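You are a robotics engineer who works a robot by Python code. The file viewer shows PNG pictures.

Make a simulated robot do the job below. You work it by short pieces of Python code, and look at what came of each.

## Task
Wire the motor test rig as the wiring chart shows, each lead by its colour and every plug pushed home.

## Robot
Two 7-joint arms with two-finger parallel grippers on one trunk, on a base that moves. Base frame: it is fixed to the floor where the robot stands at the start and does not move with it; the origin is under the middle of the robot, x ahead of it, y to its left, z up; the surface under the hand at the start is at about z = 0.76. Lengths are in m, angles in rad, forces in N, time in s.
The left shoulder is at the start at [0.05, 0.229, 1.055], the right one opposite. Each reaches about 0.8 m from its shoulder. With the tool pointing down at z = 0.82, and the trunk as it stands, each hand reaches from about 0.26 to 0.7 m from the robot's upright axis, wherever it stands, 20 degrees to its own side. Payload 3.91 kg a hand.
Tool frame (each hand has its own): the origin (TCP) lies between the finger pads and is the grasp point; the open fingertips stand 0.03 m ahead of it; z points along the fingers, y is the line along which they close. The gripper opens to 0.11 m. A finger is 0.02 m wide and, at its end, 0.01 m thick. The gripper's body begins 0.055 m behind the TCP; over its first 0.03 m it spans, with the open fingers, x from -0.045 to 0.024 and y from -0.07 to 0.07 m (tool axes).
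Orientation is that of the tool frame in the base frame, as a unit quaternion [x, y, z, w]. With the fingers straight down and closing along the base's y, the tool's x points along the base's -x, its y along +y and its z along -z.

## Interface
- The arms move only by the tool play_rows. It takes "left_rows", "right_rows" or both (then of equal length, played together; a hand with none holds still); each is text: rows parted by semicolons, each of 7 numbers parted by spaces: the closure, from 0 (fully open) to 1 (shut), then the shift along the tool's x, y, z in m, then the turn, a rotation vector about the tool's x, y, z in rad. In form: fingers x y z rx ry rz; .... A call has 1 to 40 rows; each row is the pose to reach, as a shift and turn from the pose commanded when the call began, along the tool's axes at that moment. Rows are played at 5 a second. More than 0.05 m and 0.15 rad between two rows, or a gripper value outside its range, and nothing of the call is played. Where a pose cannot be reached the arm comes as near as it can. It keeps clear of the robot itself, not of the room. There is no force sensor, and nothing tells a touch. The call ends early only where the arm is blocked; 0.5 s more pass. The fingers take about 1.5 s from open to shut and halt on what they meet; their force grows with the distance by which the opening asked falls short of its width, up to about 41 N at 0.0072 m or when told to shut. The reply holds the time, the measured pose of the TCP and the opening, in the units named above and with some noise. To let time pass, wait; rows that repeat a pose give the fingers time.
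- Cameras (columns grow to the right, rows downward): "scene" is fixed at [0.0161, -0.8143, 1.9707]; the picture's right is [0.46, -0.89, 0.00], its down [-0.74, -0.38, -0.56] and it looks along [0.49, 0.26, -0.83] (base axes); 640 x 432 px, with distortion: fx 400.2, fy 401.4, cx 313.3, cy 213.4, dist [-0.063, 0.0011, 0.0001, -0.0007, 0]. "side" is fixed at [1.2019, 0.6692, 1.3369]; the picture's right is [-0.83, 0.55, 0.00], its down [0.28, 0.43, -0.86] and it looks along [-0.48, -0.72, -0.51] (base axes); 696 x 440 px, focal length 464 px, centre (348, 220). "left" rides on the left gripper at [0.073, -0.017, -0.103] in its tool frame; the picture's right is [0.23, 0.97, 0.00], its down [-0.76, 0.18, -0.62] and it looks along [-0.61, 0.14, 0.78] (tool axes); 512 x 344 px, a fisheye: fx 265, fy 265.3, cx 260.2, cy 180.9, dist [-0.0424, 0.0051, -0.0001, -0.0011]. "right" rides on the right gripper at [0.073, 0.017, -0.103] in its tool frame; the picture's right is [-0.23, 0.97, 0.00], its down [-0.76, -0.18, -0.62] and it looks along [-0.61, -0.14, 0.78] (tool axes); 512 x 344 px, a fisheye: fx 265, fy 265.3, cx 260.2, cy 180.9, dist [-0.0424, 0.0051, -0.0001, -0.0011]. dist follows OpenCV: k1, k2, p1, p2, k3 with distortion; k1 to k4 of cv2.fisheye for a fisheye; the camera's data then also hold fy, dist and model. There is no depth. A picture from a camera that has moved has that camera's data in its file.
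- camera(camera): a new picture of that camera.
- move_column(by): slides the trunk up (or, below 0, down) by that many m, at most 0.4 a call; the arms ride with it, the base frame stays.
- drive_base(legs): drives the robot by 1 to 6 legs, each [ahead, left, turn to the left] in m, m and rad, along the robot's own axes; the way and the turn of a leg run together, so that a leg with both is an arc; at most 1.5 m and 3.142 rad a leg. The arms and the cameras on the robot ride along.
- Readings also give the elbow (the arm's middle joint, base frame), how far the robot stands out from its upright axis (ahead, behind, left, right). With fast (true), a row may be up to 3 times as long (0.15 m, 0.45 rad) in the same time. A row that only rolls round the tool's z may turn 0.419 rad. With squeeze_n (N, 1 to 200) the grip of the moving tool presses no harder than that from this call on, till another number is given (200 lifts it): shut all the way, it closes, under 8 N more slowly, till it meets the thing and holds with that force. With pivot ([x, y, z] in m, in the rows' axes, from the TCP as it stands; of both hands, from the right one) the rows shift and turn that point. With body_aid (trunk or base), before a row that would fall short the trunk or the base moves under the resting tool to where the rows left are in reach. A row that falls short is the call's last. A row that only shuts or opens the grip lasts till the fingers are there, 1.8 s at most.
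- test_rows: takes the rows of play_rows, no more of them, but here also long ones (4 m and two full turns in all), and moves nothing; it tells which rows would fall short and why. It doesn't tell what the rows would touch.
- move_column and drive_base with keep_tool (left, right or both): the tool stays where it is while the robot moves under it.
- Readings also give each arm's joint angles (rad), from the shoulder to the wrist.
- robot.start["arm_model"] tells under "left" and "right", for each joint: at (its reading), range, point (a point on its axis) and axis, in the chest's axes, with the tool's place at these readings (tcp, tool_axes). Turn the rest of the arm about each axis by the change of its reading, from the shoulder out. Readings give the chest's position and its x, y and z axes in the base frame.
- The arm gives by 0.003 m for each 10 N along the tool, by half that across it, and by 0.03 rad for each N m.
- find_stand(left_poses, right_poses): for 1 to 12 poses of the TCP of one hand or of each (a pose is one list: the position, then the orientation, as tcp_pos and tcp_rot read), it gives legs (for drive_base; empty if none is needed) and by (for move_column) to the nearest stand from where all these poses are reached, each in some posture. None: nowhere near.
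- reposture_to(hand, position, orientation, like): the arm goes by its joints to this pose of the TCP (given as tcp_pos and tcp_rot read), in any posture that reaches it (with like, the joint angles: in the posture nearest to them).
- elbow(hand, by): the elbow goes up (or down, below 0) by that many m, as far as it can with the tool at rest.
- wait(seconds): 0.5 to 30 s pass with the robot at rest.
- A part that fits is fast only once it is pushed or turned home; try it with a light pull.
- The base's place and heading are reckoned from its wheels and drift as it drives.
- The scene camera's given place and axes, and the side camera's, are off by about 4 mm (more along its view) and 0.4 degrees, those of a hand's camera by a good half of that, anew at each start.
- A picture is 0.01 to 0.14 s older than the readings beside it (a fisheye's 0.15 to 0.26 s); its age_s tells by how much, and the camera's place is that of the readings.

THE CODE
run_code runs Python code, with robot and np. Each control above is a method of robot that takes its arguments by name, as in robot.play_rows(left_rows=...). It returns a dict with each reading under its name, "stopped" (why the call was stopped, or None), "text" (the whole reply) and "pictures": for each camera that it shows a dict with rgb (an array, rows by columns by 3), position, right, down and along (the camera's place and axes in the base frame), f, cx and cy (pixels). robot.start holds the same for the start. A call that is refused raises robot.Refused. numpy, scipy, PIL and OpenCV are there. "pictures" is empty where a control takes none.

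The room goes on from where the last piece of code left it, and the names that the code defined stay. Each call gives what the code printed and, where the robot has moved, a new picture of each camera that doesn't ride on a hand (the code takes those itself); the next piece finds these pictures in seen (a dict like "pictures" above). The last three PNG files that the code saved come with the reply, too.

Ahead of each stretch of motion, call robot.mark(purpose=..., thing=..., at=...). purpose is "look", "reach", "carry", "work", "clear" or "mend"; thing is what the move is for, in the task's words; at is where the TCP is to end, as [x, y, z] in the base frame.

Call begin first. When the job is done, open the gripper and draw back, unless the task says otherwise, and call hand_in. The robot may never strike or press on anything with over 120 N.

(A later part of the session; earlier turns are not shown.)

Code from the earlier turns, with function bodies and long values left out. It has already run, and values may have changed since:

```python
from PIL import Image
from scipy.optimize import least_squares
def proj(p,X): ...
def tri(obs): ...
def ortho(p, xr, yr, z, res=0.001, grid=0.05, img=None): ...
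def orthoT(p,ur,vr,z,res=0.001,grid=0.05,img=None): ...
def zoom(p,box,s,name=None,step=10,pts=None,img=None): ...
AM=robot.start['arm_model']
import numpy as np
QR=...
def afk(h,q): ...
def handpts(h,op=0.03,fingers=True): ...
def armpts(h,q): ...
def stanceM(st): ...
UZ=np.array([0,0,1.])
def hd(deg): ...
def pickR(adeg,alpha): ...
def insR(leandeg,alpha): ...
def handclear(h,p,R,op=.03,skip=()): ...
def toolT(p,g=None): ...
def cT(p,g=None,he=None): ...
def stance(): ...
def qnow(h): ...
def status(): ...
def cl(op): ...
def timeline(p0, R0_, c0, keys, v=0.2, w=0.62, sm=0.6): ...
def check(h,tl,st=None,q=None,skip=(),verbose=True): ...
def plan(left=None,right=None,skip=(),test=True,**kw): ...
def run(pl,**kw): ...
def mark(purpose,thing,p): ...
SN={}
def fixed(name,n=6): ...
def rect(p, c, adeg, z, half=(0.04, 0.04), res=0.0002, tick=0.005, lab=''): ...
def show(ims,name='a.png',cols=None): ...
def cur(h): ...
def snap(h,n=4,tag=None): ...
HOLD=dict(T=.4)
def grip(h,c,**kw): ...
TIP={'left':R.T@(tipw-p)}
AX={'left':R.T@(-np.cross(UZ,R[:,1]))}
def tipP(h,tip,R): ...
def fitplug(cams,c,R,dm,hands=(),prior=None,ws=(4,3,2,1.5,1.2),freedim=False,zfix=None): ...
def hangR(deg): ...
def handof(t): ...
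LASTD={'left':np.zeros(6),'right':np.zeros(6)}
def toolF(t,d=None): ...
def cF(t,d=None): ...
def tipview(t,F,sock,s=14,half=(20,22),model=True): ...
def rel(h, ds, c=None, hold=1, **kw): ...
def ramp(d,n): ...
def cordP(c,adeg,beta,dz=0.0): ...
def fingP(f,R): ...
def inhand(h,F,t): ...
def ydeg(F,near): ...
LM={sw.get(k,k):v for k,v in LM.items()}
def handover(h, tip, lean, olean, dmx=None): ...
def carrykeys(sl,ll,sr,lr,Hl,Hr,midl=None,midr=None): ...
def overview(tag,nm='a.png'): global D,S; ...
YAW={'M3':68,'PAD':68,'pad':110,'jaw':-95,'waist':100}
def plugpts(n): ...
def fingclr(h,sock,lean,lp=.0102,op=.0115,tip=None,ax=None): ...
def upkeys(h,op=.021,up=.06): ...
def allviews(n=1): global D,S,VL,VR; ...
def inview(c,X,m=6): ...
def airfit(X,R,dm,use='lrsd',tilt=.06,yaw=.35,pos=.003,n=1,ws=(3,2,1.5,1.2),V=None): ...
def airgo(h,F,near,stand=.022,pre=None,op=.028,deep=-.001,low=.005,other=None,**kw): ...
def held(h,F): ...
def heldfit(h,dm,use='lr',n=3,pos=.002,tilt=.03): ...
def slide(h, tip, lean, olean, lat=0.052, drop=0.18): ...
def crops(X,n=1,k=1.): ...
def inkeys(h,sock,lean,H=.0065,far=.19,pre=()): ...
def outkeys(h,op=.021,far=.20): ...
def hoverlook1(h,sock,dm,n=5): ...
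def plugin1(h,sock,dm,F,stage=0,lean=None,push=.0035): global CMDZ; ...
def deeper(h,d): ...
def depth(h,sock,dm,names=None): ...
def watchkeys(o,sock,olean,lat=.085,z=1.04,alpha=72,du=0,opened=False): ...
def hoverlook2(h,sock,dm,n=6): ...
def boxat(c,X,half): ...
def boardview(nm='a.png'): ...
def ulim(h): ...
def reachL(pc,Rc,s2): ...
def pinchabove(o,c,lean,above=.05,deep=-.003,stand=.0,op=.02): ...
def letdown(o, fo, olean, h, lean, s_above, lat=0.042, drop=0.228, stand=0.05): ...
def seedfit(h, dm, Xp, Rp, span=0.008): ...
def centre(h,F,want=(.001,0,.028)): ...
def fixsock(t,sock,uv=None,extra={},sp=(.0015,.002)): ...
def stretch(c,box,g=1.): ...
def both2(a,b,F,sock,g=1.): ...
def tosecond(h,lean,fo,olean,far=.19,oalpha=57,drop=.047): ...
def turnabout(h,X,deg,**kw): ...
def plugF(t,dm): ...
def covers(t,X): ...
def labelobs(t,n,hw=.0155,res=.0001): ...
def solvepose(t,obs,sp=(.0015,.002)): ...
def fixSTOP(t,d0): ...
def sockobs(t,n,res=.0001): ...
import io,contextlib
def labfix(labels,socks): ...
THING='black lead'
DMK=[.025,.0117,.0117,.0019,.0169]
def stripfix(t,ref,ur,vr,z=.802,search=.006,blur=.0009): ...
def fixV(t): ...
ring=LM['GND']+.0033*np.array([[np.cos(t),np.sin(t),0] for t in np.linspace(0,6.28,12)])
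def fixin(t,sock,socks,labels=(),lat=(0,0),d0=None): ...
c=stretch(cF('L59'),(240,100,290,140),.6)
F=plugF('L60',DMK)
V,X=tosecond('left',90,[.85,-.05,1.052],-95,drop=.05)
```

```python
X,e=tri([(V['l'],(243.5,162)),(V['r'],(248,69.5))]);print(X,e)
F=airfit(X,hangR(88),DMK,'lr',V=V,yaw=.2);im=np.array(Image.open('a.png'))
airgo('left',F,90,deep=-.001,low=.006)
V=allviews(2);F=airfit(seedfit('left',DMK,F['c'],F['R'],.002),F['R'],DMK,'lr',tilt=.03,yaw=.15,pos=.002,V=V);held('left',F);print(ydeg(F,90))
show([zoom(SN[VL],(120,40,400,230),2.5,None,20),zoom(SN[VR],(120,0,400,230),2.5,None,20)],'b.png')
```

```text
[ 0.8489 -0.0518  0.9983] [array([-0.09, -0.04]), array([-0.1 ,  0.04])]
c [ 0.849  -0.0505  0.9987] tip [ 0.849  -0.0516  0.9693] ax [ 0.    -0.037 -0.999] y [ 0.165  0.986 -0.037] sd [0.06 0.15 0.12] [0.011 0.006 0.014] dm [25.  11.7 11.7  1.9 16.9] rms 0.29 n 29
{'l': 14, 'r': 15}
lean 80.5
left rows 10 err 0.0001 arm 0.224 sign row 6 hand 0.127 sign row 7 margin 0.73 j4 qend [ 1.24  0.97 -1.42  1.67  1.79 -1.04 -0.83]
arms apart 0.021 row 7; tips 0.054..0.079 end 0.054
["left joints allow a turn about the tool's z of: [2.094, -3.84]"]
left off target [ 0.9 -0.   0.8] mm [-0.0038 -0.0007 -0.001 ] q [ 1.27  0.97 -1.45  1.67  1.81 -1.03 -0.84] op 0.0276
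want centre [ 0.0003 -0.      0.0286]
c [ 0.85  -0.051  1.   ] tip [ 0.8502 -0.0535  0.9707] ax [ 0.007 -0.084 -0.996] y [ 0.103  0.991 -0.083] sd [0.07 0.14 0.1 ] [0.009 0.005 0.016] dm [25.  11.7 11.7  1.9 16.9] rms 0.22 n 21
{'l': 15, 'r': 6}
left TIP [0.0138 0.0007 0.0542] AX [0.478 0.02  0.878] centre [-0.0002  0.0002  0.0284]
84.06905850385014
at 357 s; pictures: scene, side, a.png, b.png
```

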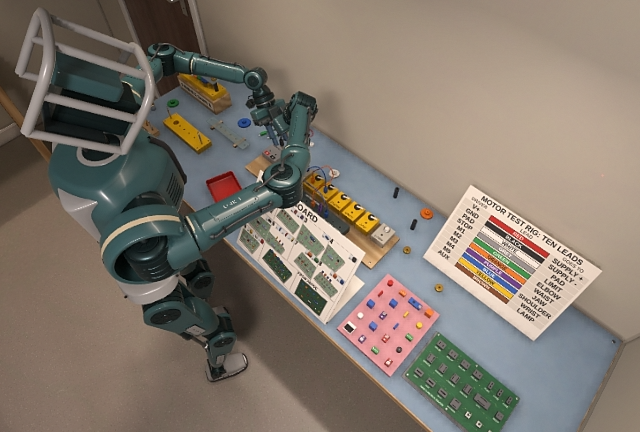

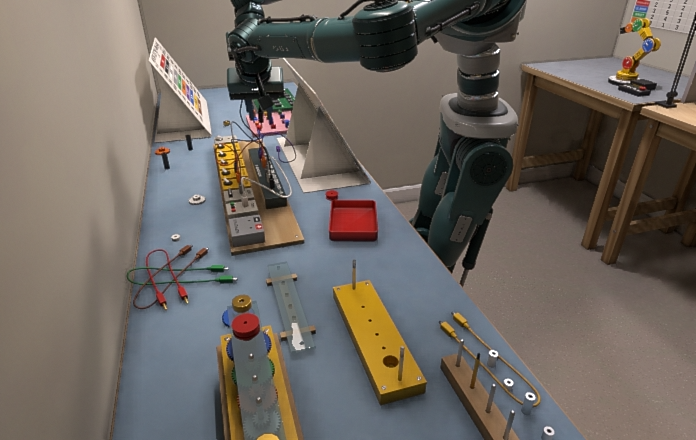

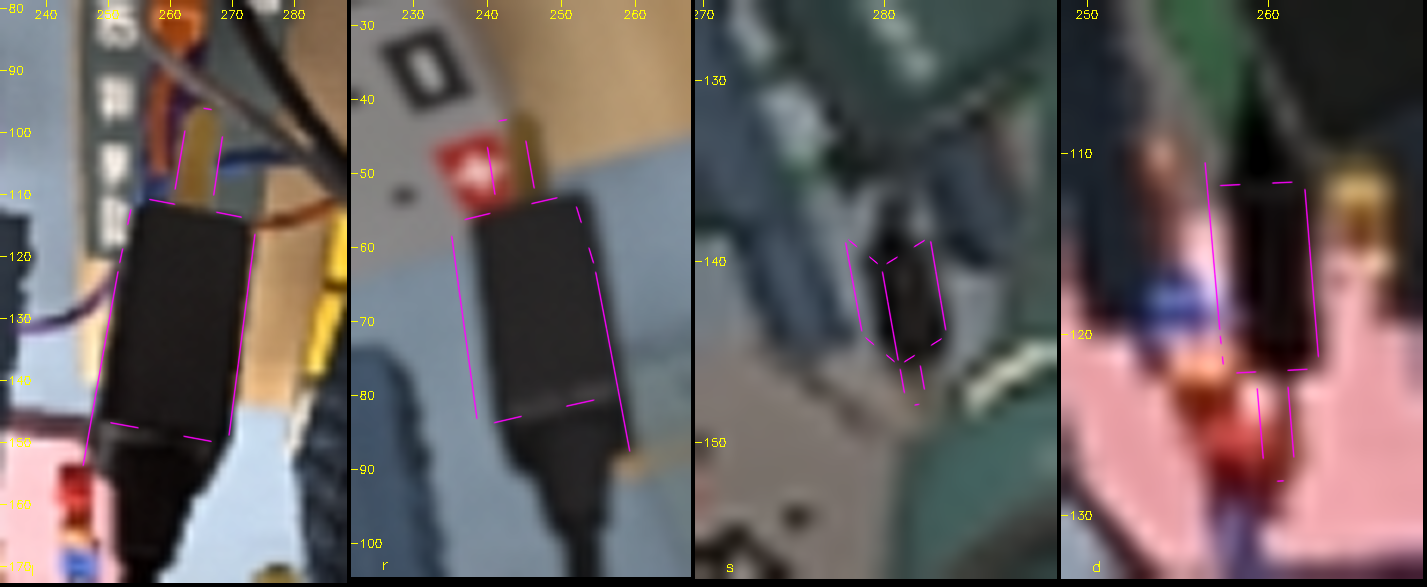

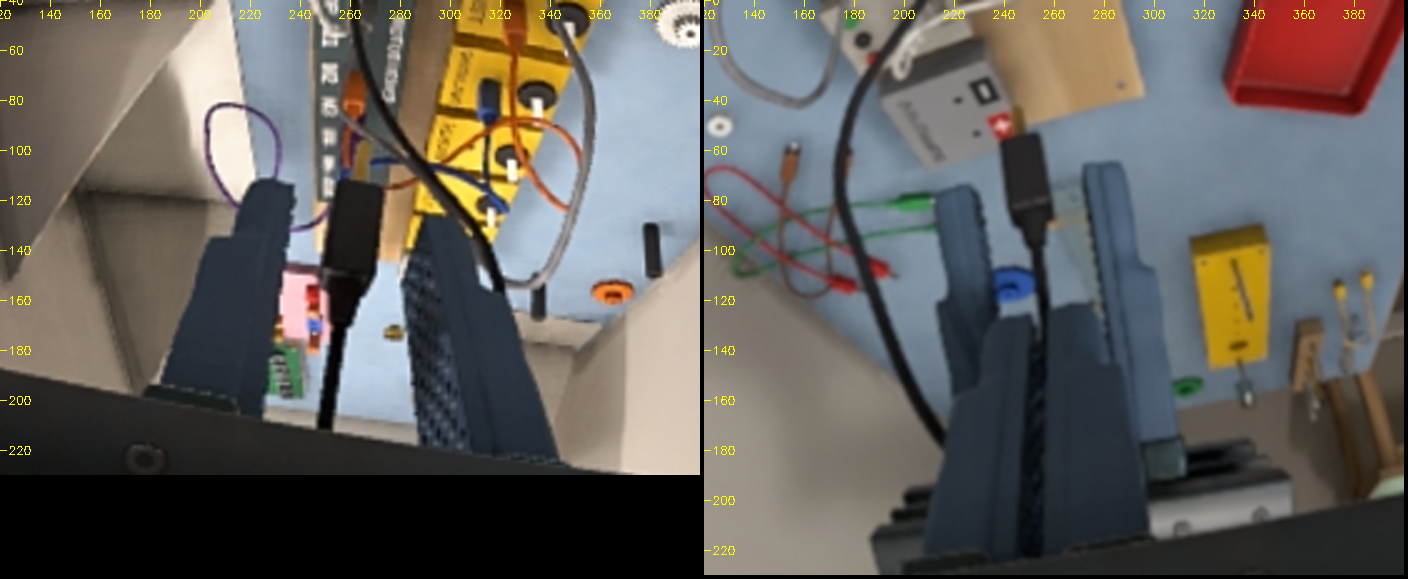

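```python
grip('left',1.0)
def heldfit2(h,dm,tip0,ax0,n=3,dpx=None):
    # fit the held plug; the other camera may be off sideways
    o='r' if h=='left' else 'l';m=h[0];TIP[h]=np.array(tip0,float);AX[h]=np.array(ax0,float)/np.linalg.norm(ax0)
    V=allviews(n);t=VL if h=='left' else VR;F0=plugF(t,dm);hs=[handof(VL),handof(VR)];res=[]
    for s in(np.arange(-.002,.0021,.001) if dpx is None else [dpx]):
        c=dict(V[o]);c['position']=c['position']+c['right']*s
        F=fitplug([V[m],c],F0['c'],F0['R'],dm,hs,prior=[.002,.002,.002,.03,.01,.01],ws=(2.5,1.8,1.3));res.append((F['rms']-.012*F['n'],s,F,c))
    _,s,F,c=min(res,key=lambda r:r[0]);print('side shift',s);V[o]=c
    F=airfit(F['c'],F['R'],dm,'lr',tilt=.02,yaw=.01,pos=.002,V=V,ws=(1.8,1.3));inhand(h,F,t);return F
F=heldfit2('left',DMK,[.015,0,.0535],[.52,0,.854])
```

```text
left opening 0.0104 t 358.1
side shift -0.001
c [ 0.8494 -0.0512  0.9998] tip [ 0.849  -0.0538  0.9706] ax [-0.014 -0.09  -0.996] y [-0.174 -0.98   0.091] sd [0.06 0.14 0.11] [0.009 0.006 0.008] dm [25.  11.7 11.7  1.9 16.9] rms 0.29 n 21
{'l': 10, 'r': 11}
left TIP [ 0.0134 -0.0005  0.0546] AX [ 0.469 -0.     0.883] centre [-0.0004 -0.0005  0.0287]
at 358 s; pictures: scene, side, a.png
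```

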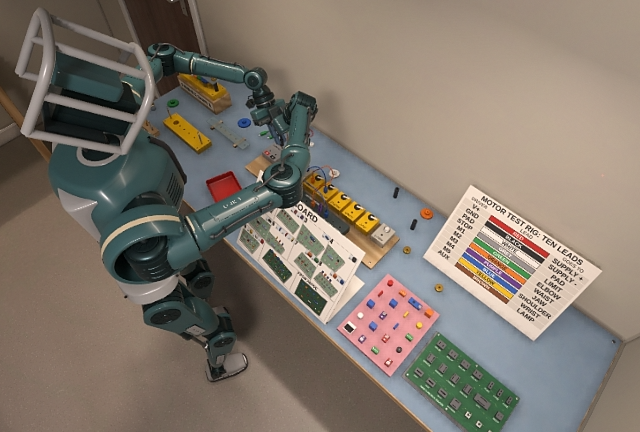

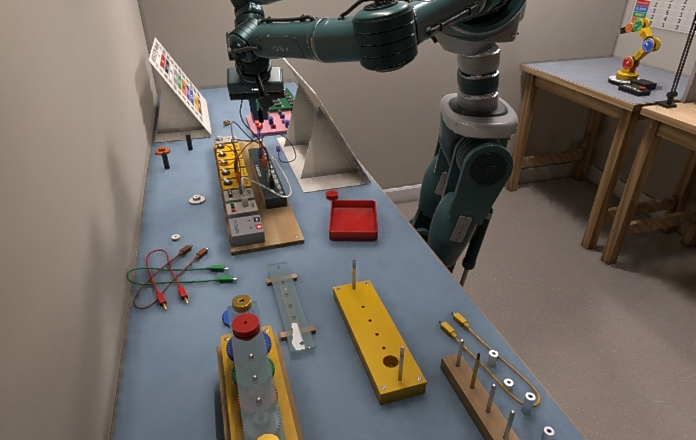

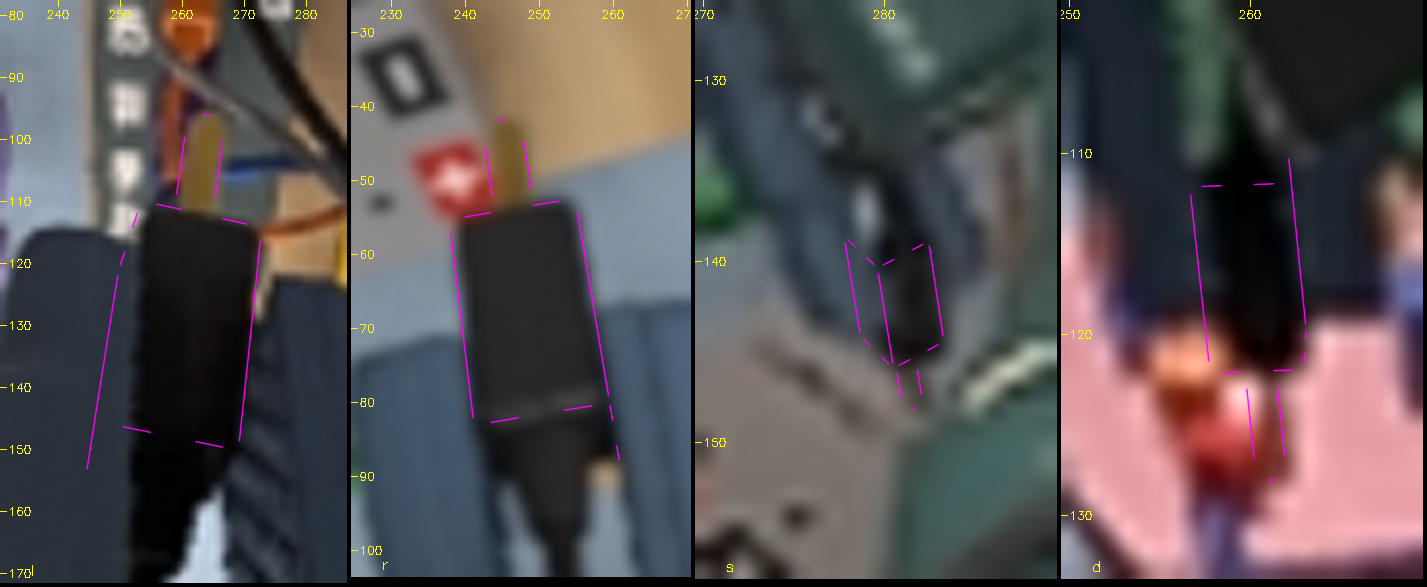

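```python
TIP['left'][1]=-.0002;AX['left'][1]=0
pR,RR=cur('right');Ro=insR(-108,68)
kr=[dict(c=cl(.018),T=.4),dict(T=.3),dict(p=pR-RR[:,2]*.02+hd(-95)*.01,v=.07),dict(p=fingP([.835,-.075,1.06],Ro),R=Ro,v=.08,w=.3)]
kl,RL_=inkeys('left','sup-',100,far=.10,pre=[dict(T=1.0)],H=.007)
pl=plan(left=kl,right=kr,test=True,skip=('knobs',))
assert min(pl[h]['ck']['arm'] for h in pl)>.03 and max(pl[h]['ck']['err'] for h in pl)<.002
mark('carry',THING,tipP('left',LM['sup-'],RL_));run(pl)
a,b,F=hoverlook2('left','sup-',DMK)
```

```text
left rows 23 err 0.0002 arm 0.180 mods row 19 hand 0.049 mods row 20 margin 0.84 j4 qend [ 1.01  0.98 -1.53  1.32  1.81 -0.74 -0.95]
right rows 23 err 0.0002 arm 0.173 sign row 0 hand 0.103 sign row 0 margin 0.31 j2 qend [ 1.68 -0.05 -1.78  1.14  1.94 -1.08 -0.49]
arms apart 0.020 row 3; tips 0.053..0.274 end 0.274
test: every row is in reach
["left joints allow a turn about the tool's z of: [2.094, -4.363]", "right joints allow a turn about the tool's z of: [3.84, -2.443]"]
left off target [-1.3  2.3 -0.4] mm [-0.0006 -0.0016 -0.0001] q [ 1.    0.98 -1.52  1.31  1.81 -0.74 -0.96] op 0.0104
right off target [ 0.9 -0.1 -0.7] mm [ 0.0039 -0.0024  0.0016] q [ 1.69 -0.05 -1.8   1.13  1.96 -1.06 -0.51] op 0.0178
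L450 fix [-1.  -2.6 -0.5 -0.6  0.3  1.8] {'sup+': 0.04, 'V+': 0.23}
L450 socket seen - marked px [-0.26  0.06] pk 83 at [268.  91.]
R450 fix [-0.2 -2.7 -1.2 -1.4  0.   0.2] {}
R450 socket seen - marked px [-0.28  0.38] pk 40 at [249.  79.]
tip-socket mm [-2.11 -0.38  6.12] ax [ 0.001 -0.001 -1.   ] arm clr [0.18, 0.196]
at 363 s; pictures: scene, side, a.png, b.png
```

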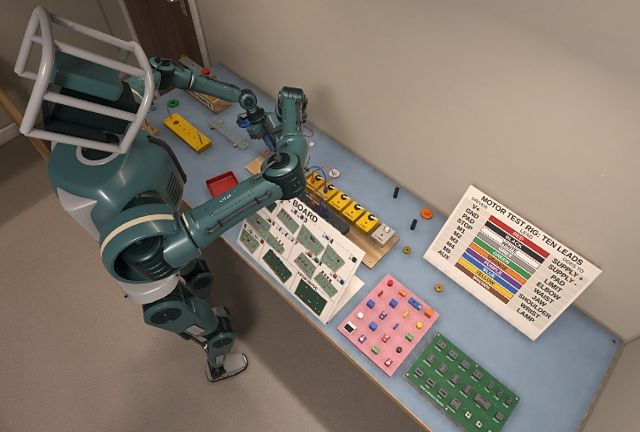

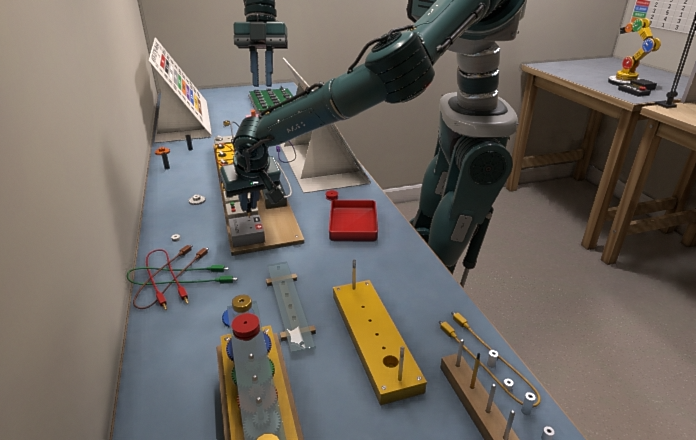

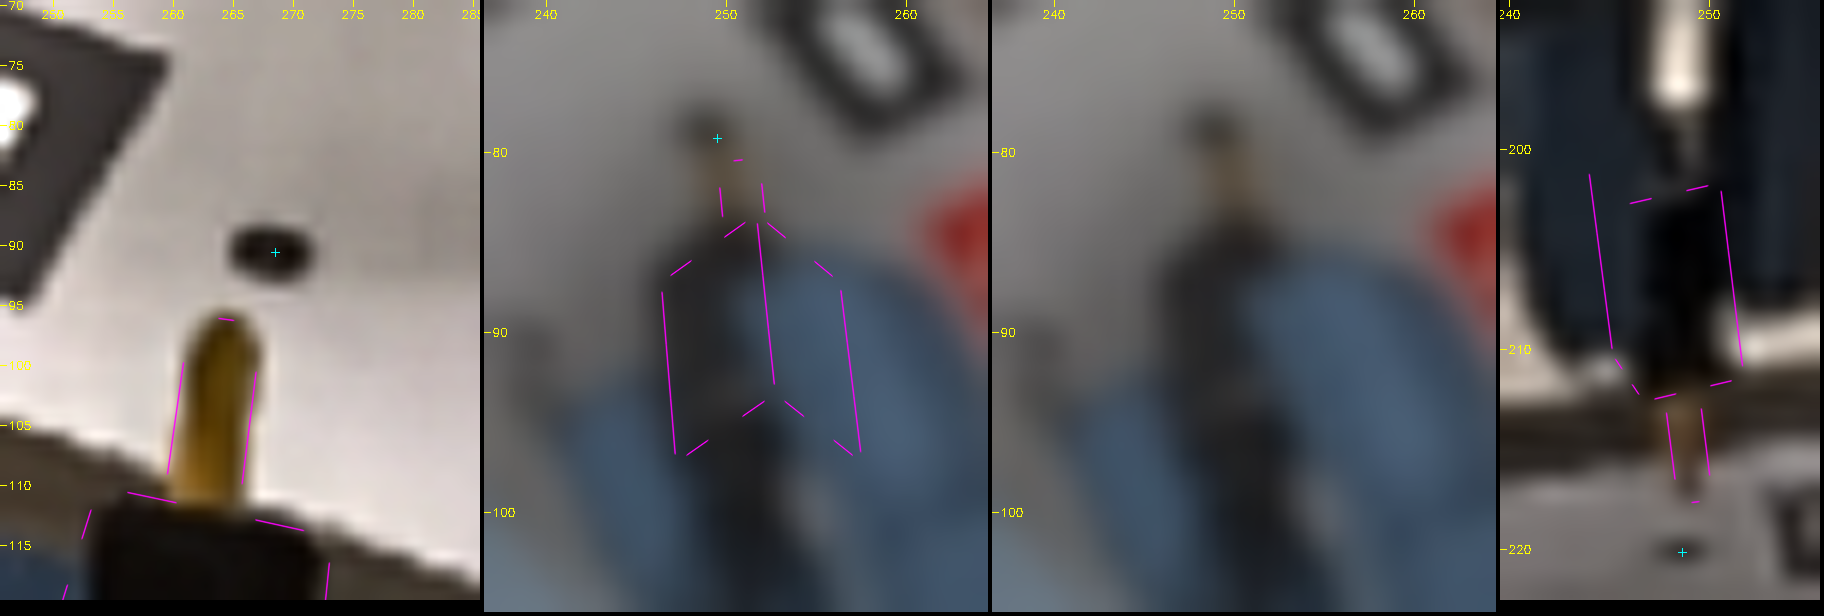

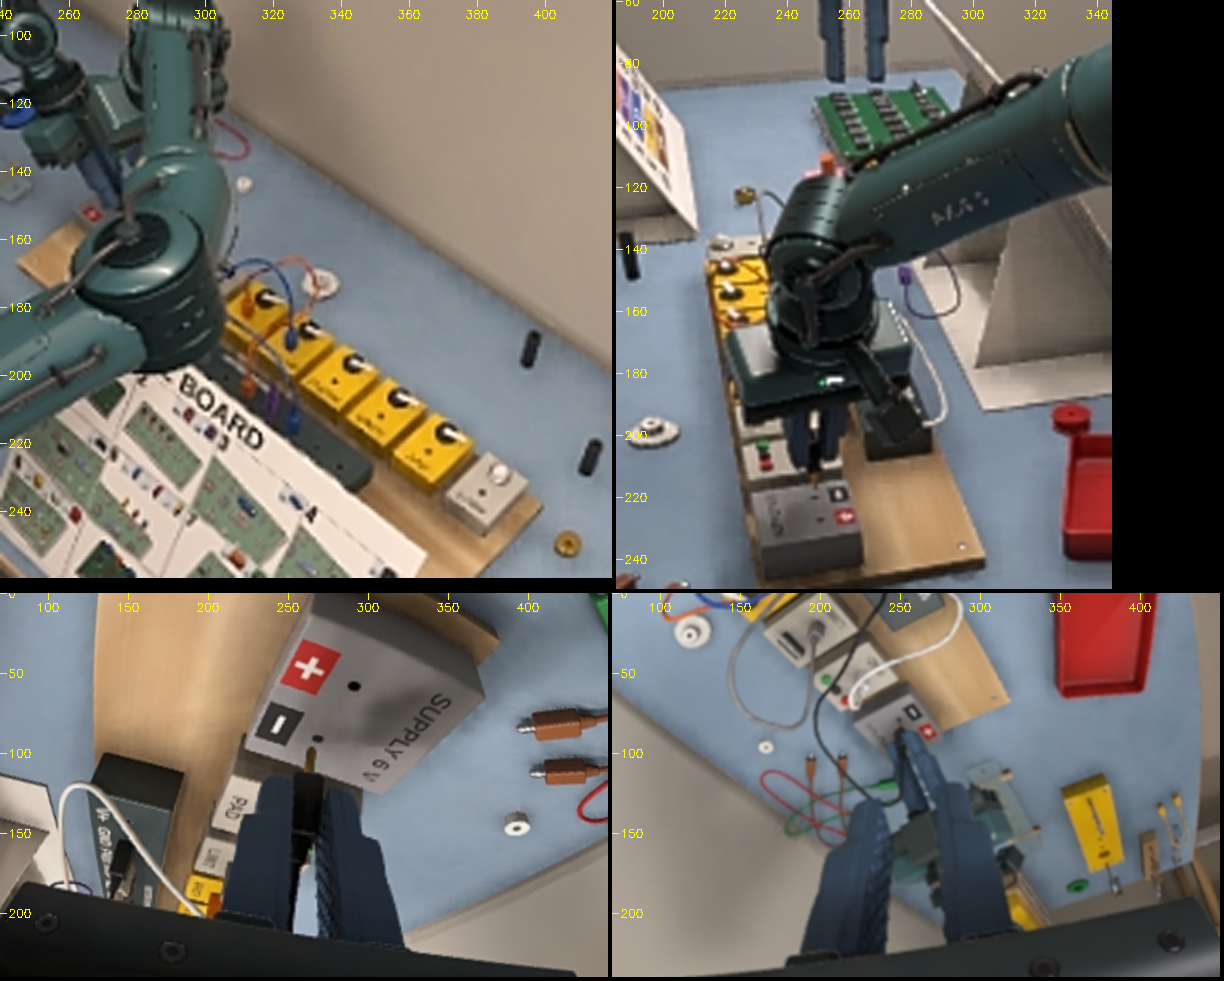

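```python
TIP['left'][1]=-.0001;fixsock(a,'sup-');F=plugF(a,DMK);print((F['tip']-LM['sup-'])*1e3)
a,F,ok=plugin1('left','sup-',DMK,F)
```

```text
L450 [-0.8 -2.7 -0.7 -0.9  0.6  2.1] {'sup+': [-0.19, 0.01], 'V+': [0.01, 0.11], 'sup-': [0.09, -0.01]}
[-1.8796 -0.4364  5.9521]
left moved [  2.3  -1.2 -12.6] asked [  1.9   0.4 -11.5] op 0.0104 t 364.5
L451 fix [-1.3 -1.7  1.  -1.4  0.8  2. ] {'sup+': 0.05, 'V+': 0.59}
entered tip-socket mm [ 0.08 -0.61 -5.03] ax [ 0.003 -0.001 -1.   ]
left moved [ -0.8   1.  -10.5] asked [ -0.    0.3 -15.4] op 0.0104 t 365.8
L452 fix [-0.5 -2.2 -0.1 -1.   0.5  2.2] {'sup+': 0.04, 'V+': 0.36}
home tip-socket mm [  0.02  -0.41 -16.48] ax [ 0.002 -0.006 -1.   ]
left moved [ 0.2 -0.3  0.1] asked [0.  0.  6.1] op 0.0104 t 367.1
L453 fix [-0.8 -1.8  0.4 -1.   0.5  1.8] {'sup+': 0.04, 'V+': 0.25}
pulled tip-socket mm [ -0.32   0.15 -16.  ] ax [-0.001  0.001 -1.   ]
HOLDS
at 367 s; pictures: scene, side, a.png
```

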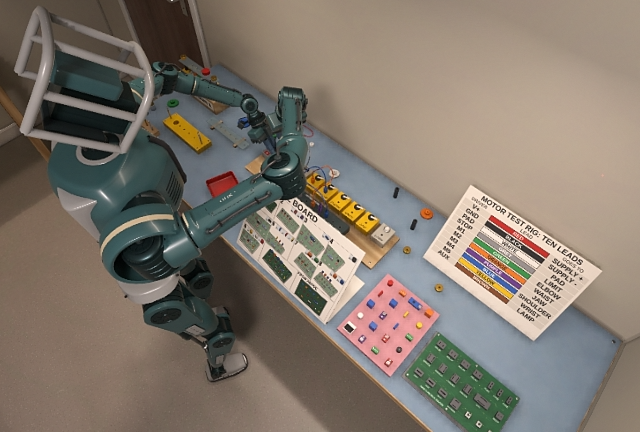

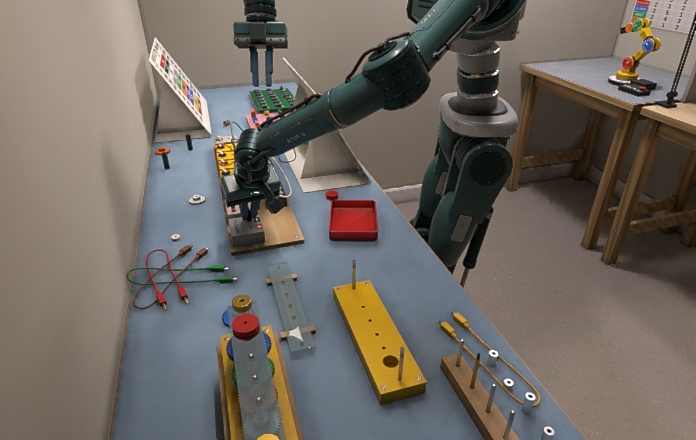

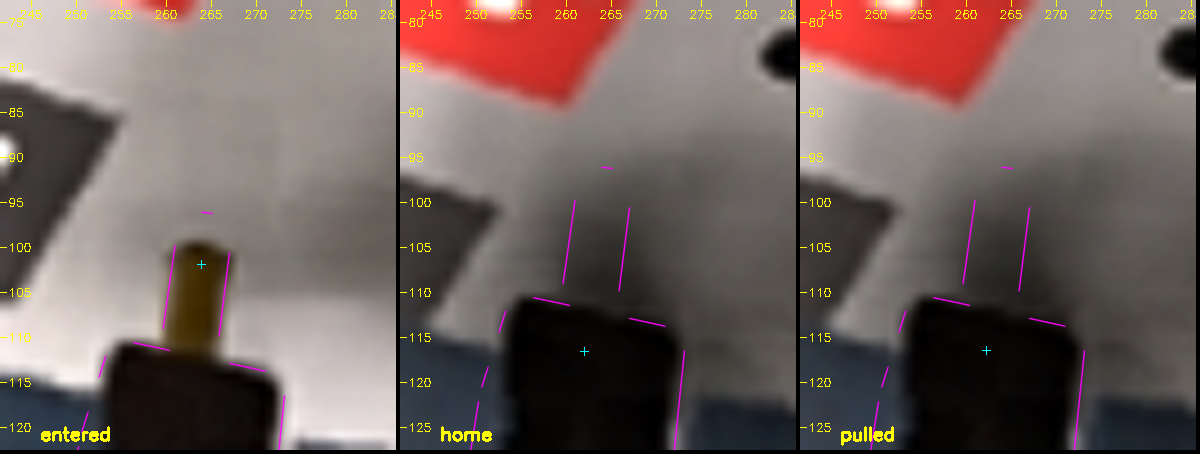

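```python
THING='red lead';YAW['sup-']=100;st=stance();D=fixed('side',8);S=fixed('scene',6)
cR=np.array([1.097,.0665]);ad,be,DZ=-42,45,.14
show([rect(D,cR,ad,.762,(.06,.06),.0002),rect(cF('R450'),cR,ad,.762,(.06,.06),.0002)])
pc,Rc=cordP(cR,ad,be);pR,RR=cur('right');RRw=insR(-95,57)
kl=outkeys('left',far=.17)+[dict(p=fingP([.98,.15,.97],pickR(30,15)),R=pickR(30,15),c=cl(.022),v=.16),dict(p=pc+UZ*(DZ+.035),R=Rc,v=.14)]
kr=[dict(T=1.),dict(p=fingP([.80,-.06,1.25],RRw),R=RRw,c=cl(.034),v=.08)]
pl=plan(left=kl,right=kr,test=True,skip=('knobs',),sm=.8)
s2=(*st[:3],st[3]-DZ)
for h in pl:
    p,R,c=pl[h]['tl'][-1];tl=[(p-UZ*DZ,R,c)]
    if h=='left': tl=timeline(*tl[0],[dict(p=pc)])
    ck=check(h,tl,s2,pl[h]['ck']['Q'][-1],skip=('table',))
```

```text
left rows 38 err 0.0645 arm 0.155 wall row 33 hand 0.025 mods row 3 margin 0.10 j7 qend [ 1.6   0.8  -2.3   1.17  1.58 -0.11 -2.9 ]
right rows 38 err 0.0000 arm 0.196 sign row 0 hand 0.108 sign row 0 margin 0.35 j2 qend [ 1.88  0.04 -1.51  1.15  2.19 -1.31 -0.69]
arms apart 0.183 row 25; tips 0.290..0.449 end 0.449
test: left hand would fall short: row 35, 36, 37, 38 (row 35: joint 7 at its end (1 is at the shoulder); short by 0.013 m and 0.122 rad; another posture of the arm reaches the last pose; with body_aid the robot looks for a place from which the rows are in reach)
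left rows 4 err 0.0668 arm 0.070 mods row 3 hand 0.025 wsmall row 3 margin 0.10 j7 qend [ 1.51  0.76 -2.3   1.1   1.59 -0.05 -2.9 ]
right rows 1 err 0.0000 arm 0.162 sign row 0 hand 0.112 sign row 0 margin 0.44 j2 qend [ 1.88  0.04 -1.51  1.15  2.19 -1.31 -0.69]
at 367 s; pictures: scene, side, a.png
```

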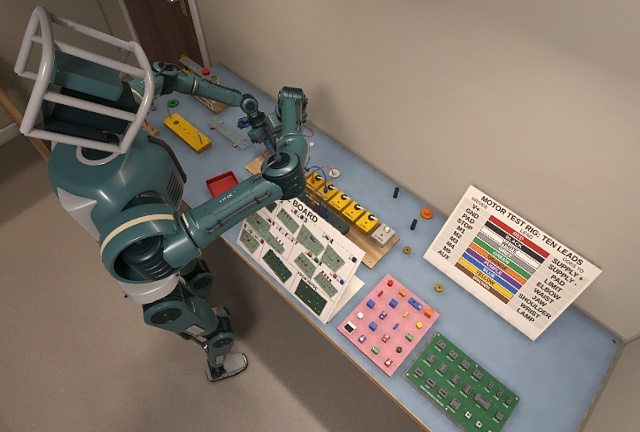

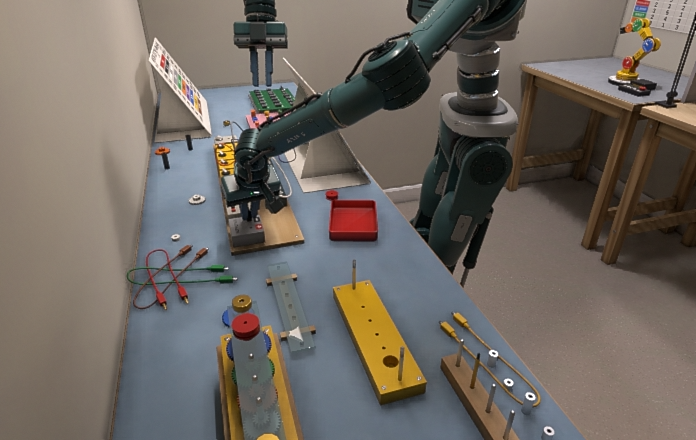

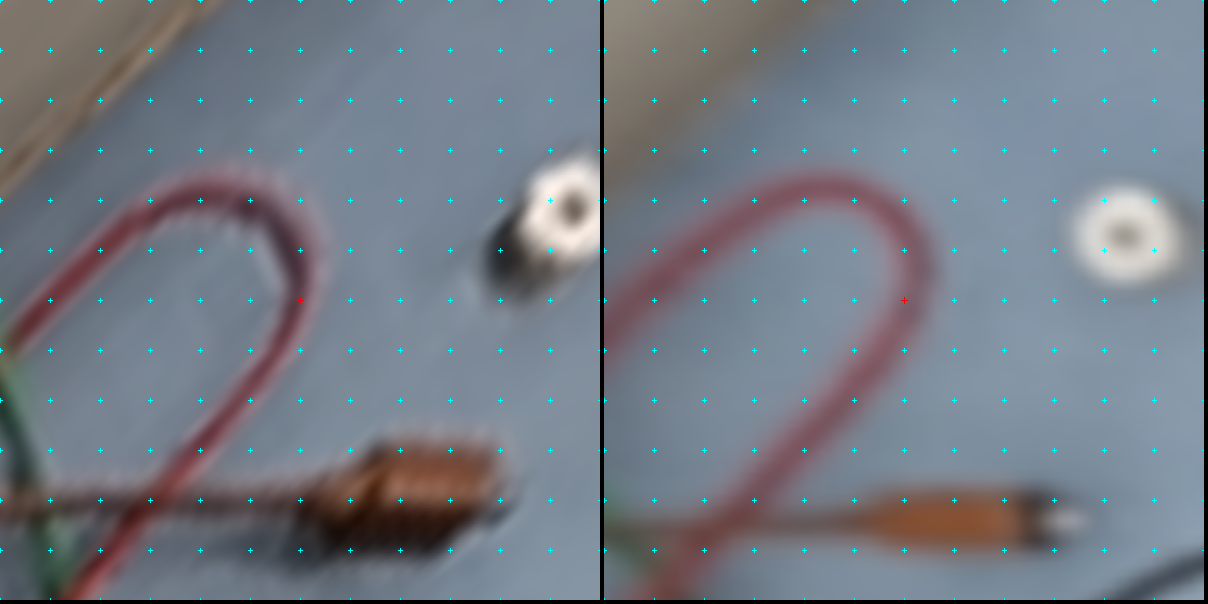

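```python
V=allviews(3);status()
show([zoom(S,(200,20,460,280),3.4,None,20),zoom(D,(90,60,380,330),3.2,None,20)],'a.png')
show([orthoT(S,(0.92,1.2),(0.0,0.32),.765,.0005) if False else ortho(S,(0.92,1.2),(0.0,0.32),.765,.0005),ortho(D,(0.92,1.2),(0.0,0.32),.765,.0005)],'b.png')
show([zoom(SN[VL],(0,0,512,344),1.6,None,50),zoom(SN[VR],(0,0,512,344),1.6,None,50)],'c.png')
print(qnow('left').round(2),qnow('right').round(2),cur('left'),cur('right'))
```

```text
t 367.1 stance [ 0.322  -0.0533 -0.346   1.2764]
left p [0.9081 0.0772 0.8403] z [ 0.08  -0.46  -0.884] x [-0.153  0.871 -0.467] op 0.0104 q [ 0.96  0.94 -1.5   1.23  1.83 -0.73 -1.02] armclr 0.158 mods
right p [ 0.8327 -0.0856  1.0867] z [ 0.117  0.36  -0.926] x [-0.283 -0.881 -0.379] op 0.0178 q [ 1.69 -0.05 -1.8   1.13  1.96 -1.06 -0.51] armclr 0.197 sign
[ 0.96  0.94 -1.5   1.23  1.83 -0.73 -1.02] [ 1.69 -0.05 -1.8   1.13  1.96 -1.06 -0.51] (array([0.9081, 0.0772, 0.8403]), array([[-0.1527,  0.985 ,  0.0804],
       [ 0.8708,  0.1725, -0.4604],
       [-0.4673, -0.0003, -0.8841]])) (array([ 0.8327, -0.0856,  1.0867]), array([[-0.2831, -0.9519,  0.1171],
       [-0.8812,  0.3064,  0.36  ],
       [-0.3786, -0.0012, -0.9256]]))
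at 367 s; pictures: a.png, b.png, c.png
```

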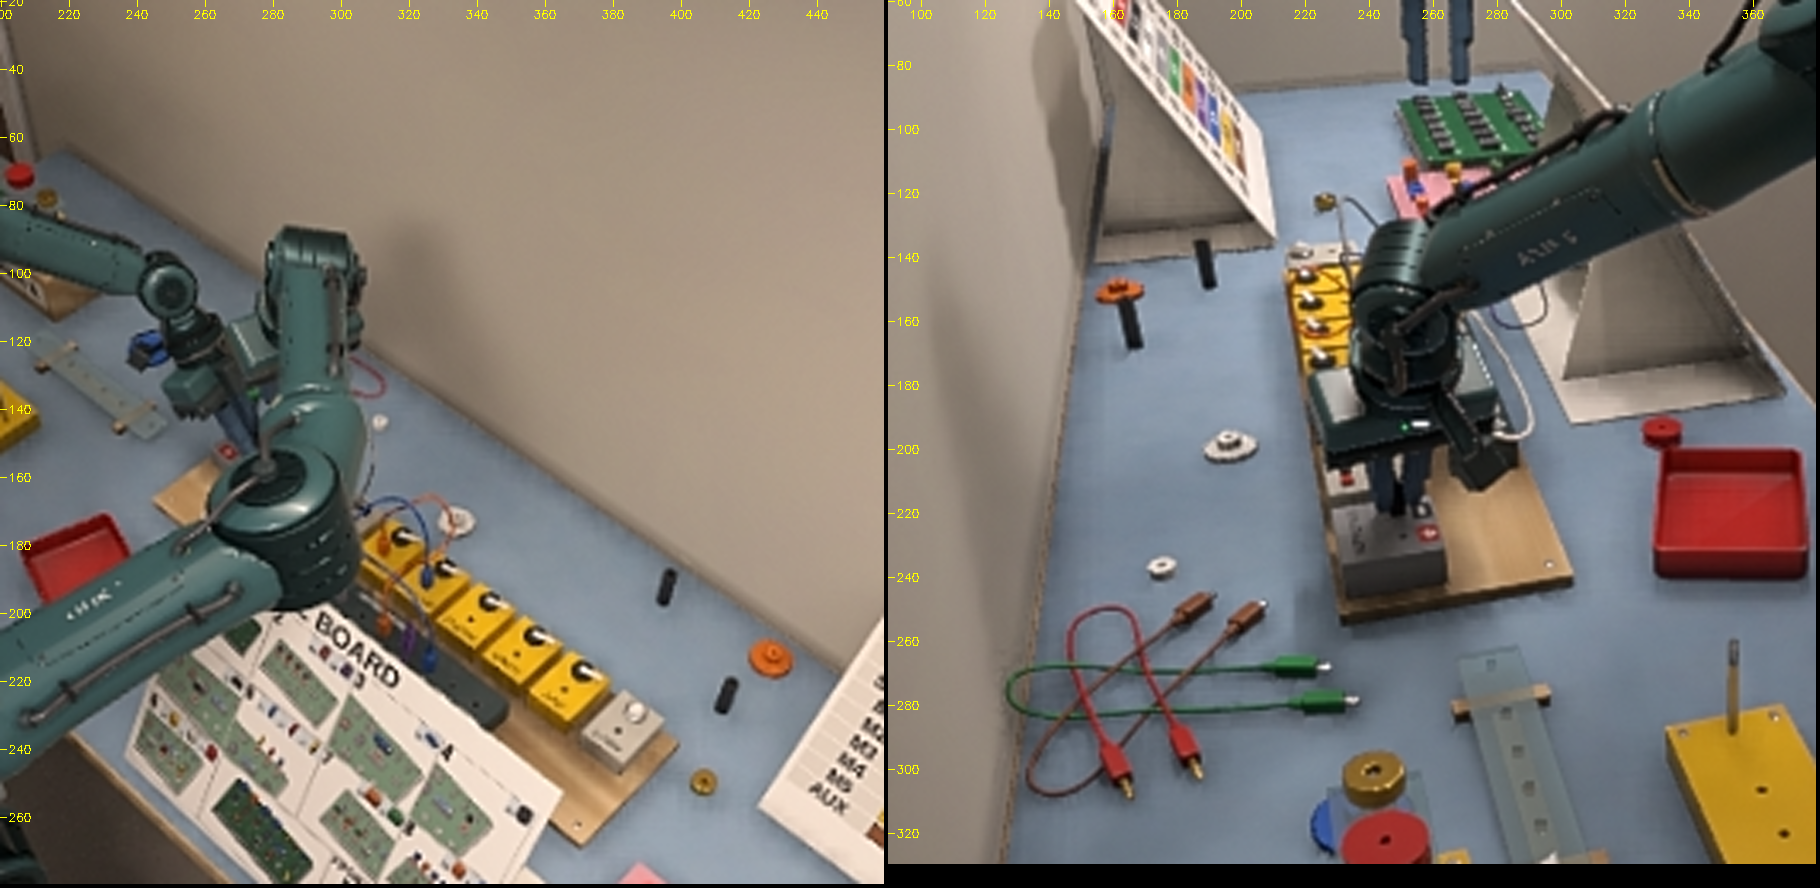

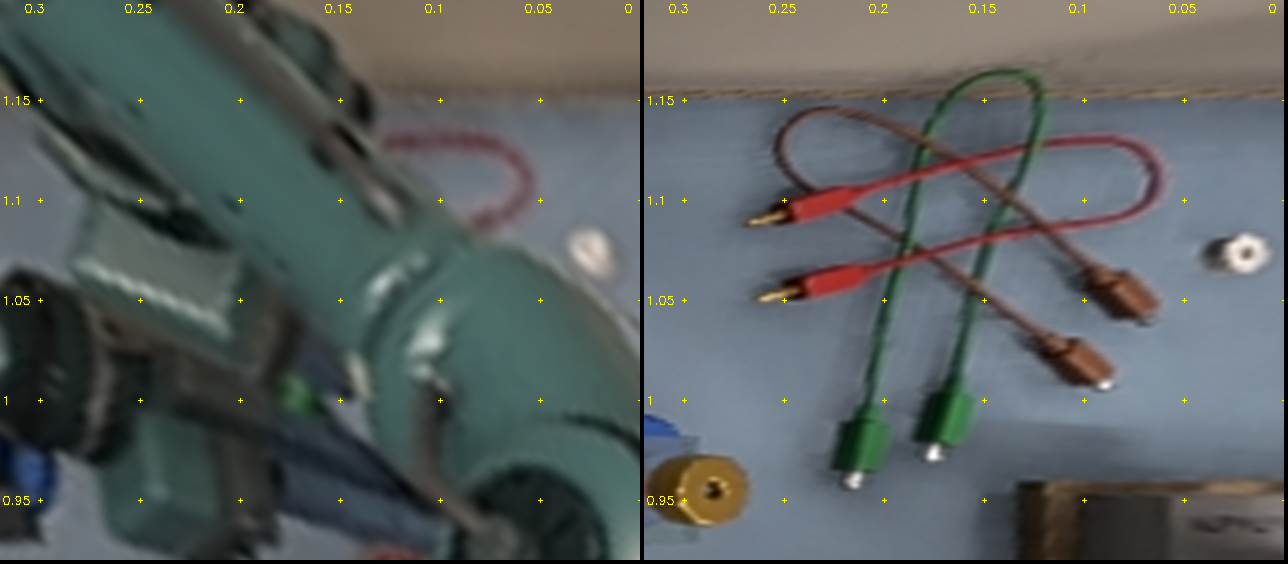

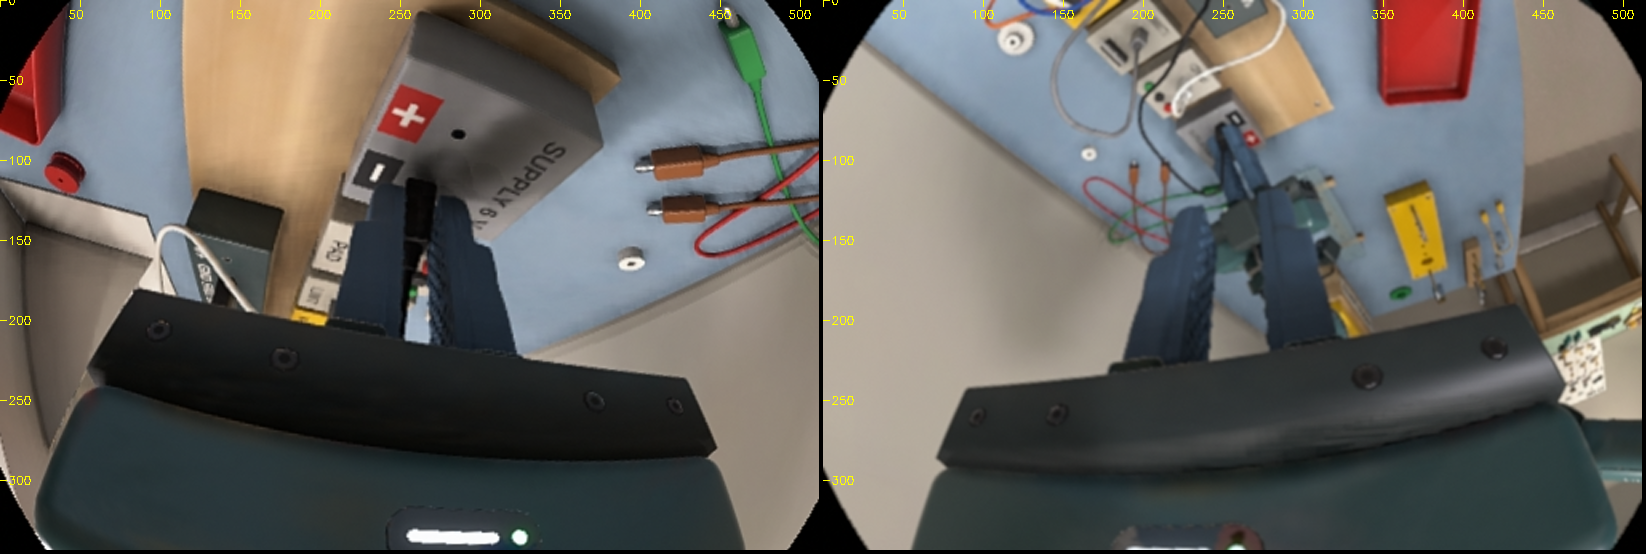

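```python
print(AM['left'] if isinstance(AM,dict) and 'left' in AM else type(AM))
print(QR if not isinstance(QR,dict) else QR['left'])
print(pickR(0,45).round(2))
DZ=.14
st=list(stance());s2=st[:3]+[st[3]-DZ]
for ad in(-30,-20,-10,0,10):
  for be in(35,45,55):
    pc,Rc=cordP((1.105,.0605),ad,be)
    print(ad,be,reachL(pc,Rc,s2),handclear('left',pc,Rc,.018,skip=('table',)))
show([rect(D,(1.10,.065),0,.762,half=(.04,.04),res=.00015),rect(S,(1.10,.065),0,.762,half=(.04,.04),res=.00015),rect(cT(VL),(1.10,.065),0,.762,half=(.04,.04),res=.00015)])
```

```text
{'at': [2.00346, 0.72693, -1.30498, 1.79402, -1.09118, 2.00992, -1.91899], 'range': [[-1.15192, 2.96706], [-0.40143, 2.56563], [-2.56563, 2.56563], [0.03491, 2.51327], [-2.86234, 2.86234], [-2.00713, 2.00713], [-3.00197, 3.00197]], 'point': [[0.05, 0.1646, 0.0], [0.05, 0.229, 0.0], [0.1131, 0.2908, 0.0291], [0.2697, 0.4206, 0.1073], [0.3148, 0.3487, 0.1565], [0.3781, 0.1753, 0.2432], [0.3781, 0.1753, 0.1882]], 'axis': [[0.0, -1.0, 0.0], [-0.4193, 0.0, 0.9079], [-0.6784, -0.6646, -0.3133], [0.563, -0.1962, -0.8028], [-0.3102, 0.8502, -0.4253], [0.9394, 0.3428, 0.0002], [-0.0003, 0.0001, 1.0]], 'slides': [False, False, False, False, False, False, False], 'tcp': [0.3782, 0.1753, 0.0532], 'tool_axes': [[-1.0, -0.0017, -0.0003], [-0.0017, 1.0, -0.0001], [0.0003, -0.0001, -1.0]]}
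[[-1.1519  2.9671]
 [-0.4014  2.5656]
 [-2.5656  2.5656]
 [ 0.0349  2.5133]
 [-2.8623  2.8623]
 [-2.0071  2.0071]
 [-3.002   3.002 ]]
[[ 0.71  0.    0.71]
 [ 0.   -1.    0.  ]
 [ 0.71  0.   -0.71]]
-30 35 (array([ 0.88,  0.31, -0.03,  0.68,  0.49, -1.02,  2.67]), 0.33, 0.091) (np.float64(0.01632705051010014), 'wsmall', array([0.   , 0.017, 0.   , 0.011]))
-30 45 (array([ 0.73,  0.36, -0.06,  0.86,  0.64, -0.88,  2.66]), 0.34, 0.06) (np.float64(0.017057755696485696), 'wsmall', array([0.   , 0.017, 0.   , 0.011]))
-30 55 (array([ 0.61,  0.37, -0.03,  0.94,  0.79, -0.71,  2.55]), 0.45, 0.04) (np.float64(0.017537962976784203), 'wsmall', array([0.   , 0.017, 0.   , 0.011]))
-20 35 (array([ 1.32,  0.62, -1.81,  0.76,  1.56, -0.55, -2.9 ]), 0.1, 0.094) (np.float64(0.014413522753602026), 'wsmall', array([0.   , 0.017, 0.   , 0.011]))
-20 45 (array([ 1.27,  0.71, -1.81,  0.94,  1.15, -0.36, -2.51]), 0.49, 0.066) (np.float64(0.014299589088496226), 'wsmall', array([0.   , 0.017, 0.   , 0.011]))
-20 55 (array([ 0.98,  0.76, -1.33,  1.03,  0.59, -0.34, -2.31]), 0.69, 0.038) (np.float64(0.01388383178660215), 'wsmall', array([0.   , 0.017, 0.   , 0.011]))
-10 35 (array([ 1.27,  0.6 , -1.68,  0.79,  1.24, -0.65, -2.55]), 0.45, 0.086) (np.float64(0.013085925573702917), 'wsmall', array([0.   , 0.017, 0.   , 0.011]))
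-10 45 (array([ 0.88,  0.61, -0.92,  0.97,  0.59, -0.72, -2.54]), 0.47, 0.065) (np.float64(0.0119798188277032), 'wsmall', array([0.   , 0.017, 0.   , 0.011]))
-10 55 (array([ 0.73,  0.61, -0.78,  1.06,  0.29, -0.59, -2.37]), 0.63, 0.037) (np.float64(0.010668760287801175), 'wsmall', array([0.   , 0.017, 0.   , 0.011]))
0 35 (array([ 0.98,  0.49, -0.87,  0.78,  0.6 , -0.94, -2.52]), 0.48, 0.078) (np.float64(0.012522946328179792), 'wsmall', array([0.   , 0.017, 0.   , 0.011]))
0 45 (array([ 0.75,  0.41, -0.46,  0.96,  0.19, -0.89, -2.54]), 0.46, 0.053) (np.float64(0.010169870603028857), 'wsmall', array([0.   , 0.017, 0.   , 0.011]))
0 55 (array([ 0.66,  0.45, -0.52,  1.05,  0.  , -0.75, -2.32]), 0.68, 0.027) (np.float64(0.008020468030608349), 'wsmall', array([0.   , 0.017, 0.   , 0.011]))
10 35 (array([ 0.89,  0.28, -0.34,  0.73,  0.1 , -1.06, -2.52]), 0.48, 0.074) (np.float64(0.01279607337605311), 'wsmall', array([0.   , 0.017, 0.   , 0.011]))
10 45 (array([ 1.12,  0.57, -1.42,  0.91,  0.53, -0.86, -1.86]), 0.87, 0.046) (np.float64(0.009226783129386355), 'wsmall', array([0.   , 0.017, 0.   , 0.011]))
10 55 (array([ 1.09,  0.59, -1.51,  0.99,  0.25, -0.86, -1.56]), 0.96, 0.017) (np.float64(0.006014823792460693), 'wsmall', array([0.   , 0.017, 0.   , 0.011]))
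at 367 s; pictures: a.png
```

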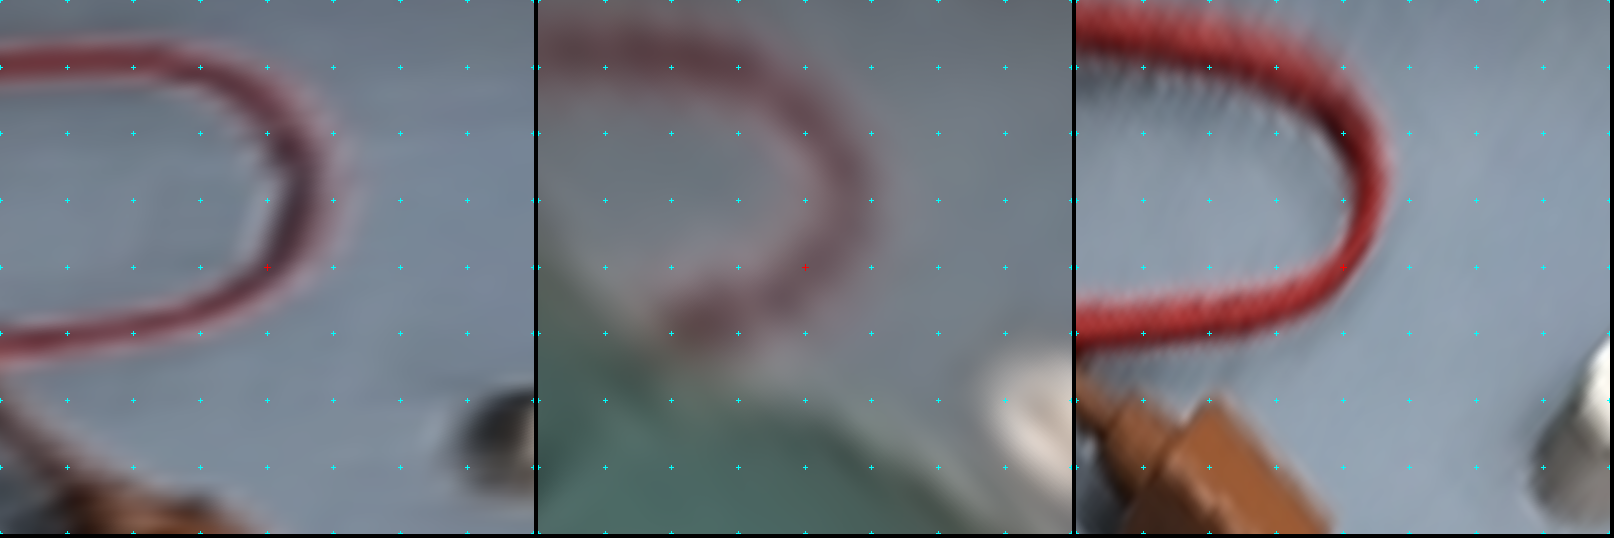

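```python
def archpts(a,b,H=.125,n=25,lean=(0,0)):
    A,B=LM[a]+UZ*.036,LM[b]+UZ*.036;t=np.linspace(0,np.pi,n);P=(A+B)/2+np.outer(-np.cos(t),(B-A)/2)+np.outer(np.sin(t)**.8,UZ*H+np.r_[lean,0]);P[-1]=B
    return np.vstack([LM[a]+UZ*.02,P,LM[b]+UZ*.02])
def archclr(h,q,st,P,op=.02):
    Rs,ts=stanceM(st);A,r=armpts(h,q);A=A@Rs.T+ts;d=np.linalg.norm(A[:,None]-P[None],axis=2)-r[:,None]
    p,R,_,_=afk(h,q);Hp=handpts(h,op);Hp=Hp[0] if isinstance(Hp,tuple) else Hp;Hp=(Rs@p+ts)+Hp@(Rs@R).T
    return round(float(d.min()),3),round(float(np.linalg.norm(Hp[:,None]-P[None],axis=2).min()),3)
AK=archpts('GND','sup-')
cR=(1.108,.0595)
for DZ,ad,be in((.14,-8,33),(.11,-8,33),(.11,-8,38),(.14,-8,45),(.17,-8,30),(.11,-15,38)):
    pc,Rc=cordP(cR,ad,be);hv=pc+UZ*(DZ+.035)
    k=outkeys('left')+[dict(p=hv,R=Rc,c=cl(.018),v=.16),HOLD]
    pl=plan(left=k,test=False,skip=('knobs',));ck=pl['left']['ck']
    q=ck['q'] if 'q' in ck else None
    print(DZ,ad,be,list(ck.keys()))
    q=np.array(q);q=q[-1] if q.ndim>1 else q
    s2=list(stance());s2[3]-=DZ+.035;print('  arch',archclr('left',q,s2,AK),q.round(2))
```

```text
left rows 35 err 0.0002 arm 0.111 wall row 32 hand 0.025 wall row 32 margin 0.44 j7 qend [ 1.3   0.61 -1.58  0.82  1.21 -0.79 -2.56]
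arms apart 0.155 row 29; tips 0.243..0.331 end 0.331
0.14 -8 33 ['Q', 'err', 'arm', 'hand', 'mg', 'Pw', 'r']
Traceback (most recent call last):
  File "code195", line 17, in <module>
    s2=list(stance());s2[3]-=DZ+.035;print('  arch',archclr('left',q,s2,AK),q.round(2))
                                                    ~~~~~~~^^^^^^^^^^^^^^^^
  File "code195", line 5, in archclr
    Rs,ts=stanceM(st);A,r=armpts(h,q);A=A@Rs.T+ts;d=np.linalg.norm(A[:,None]-P[None],axis=2)-r[:,None]
                          ~~~~~~^^^^^
IndexError: too many indices for array: array is 0-dimensional, but 1 were indexed
at 367 s; pictures: none, as the robot has not moved
```

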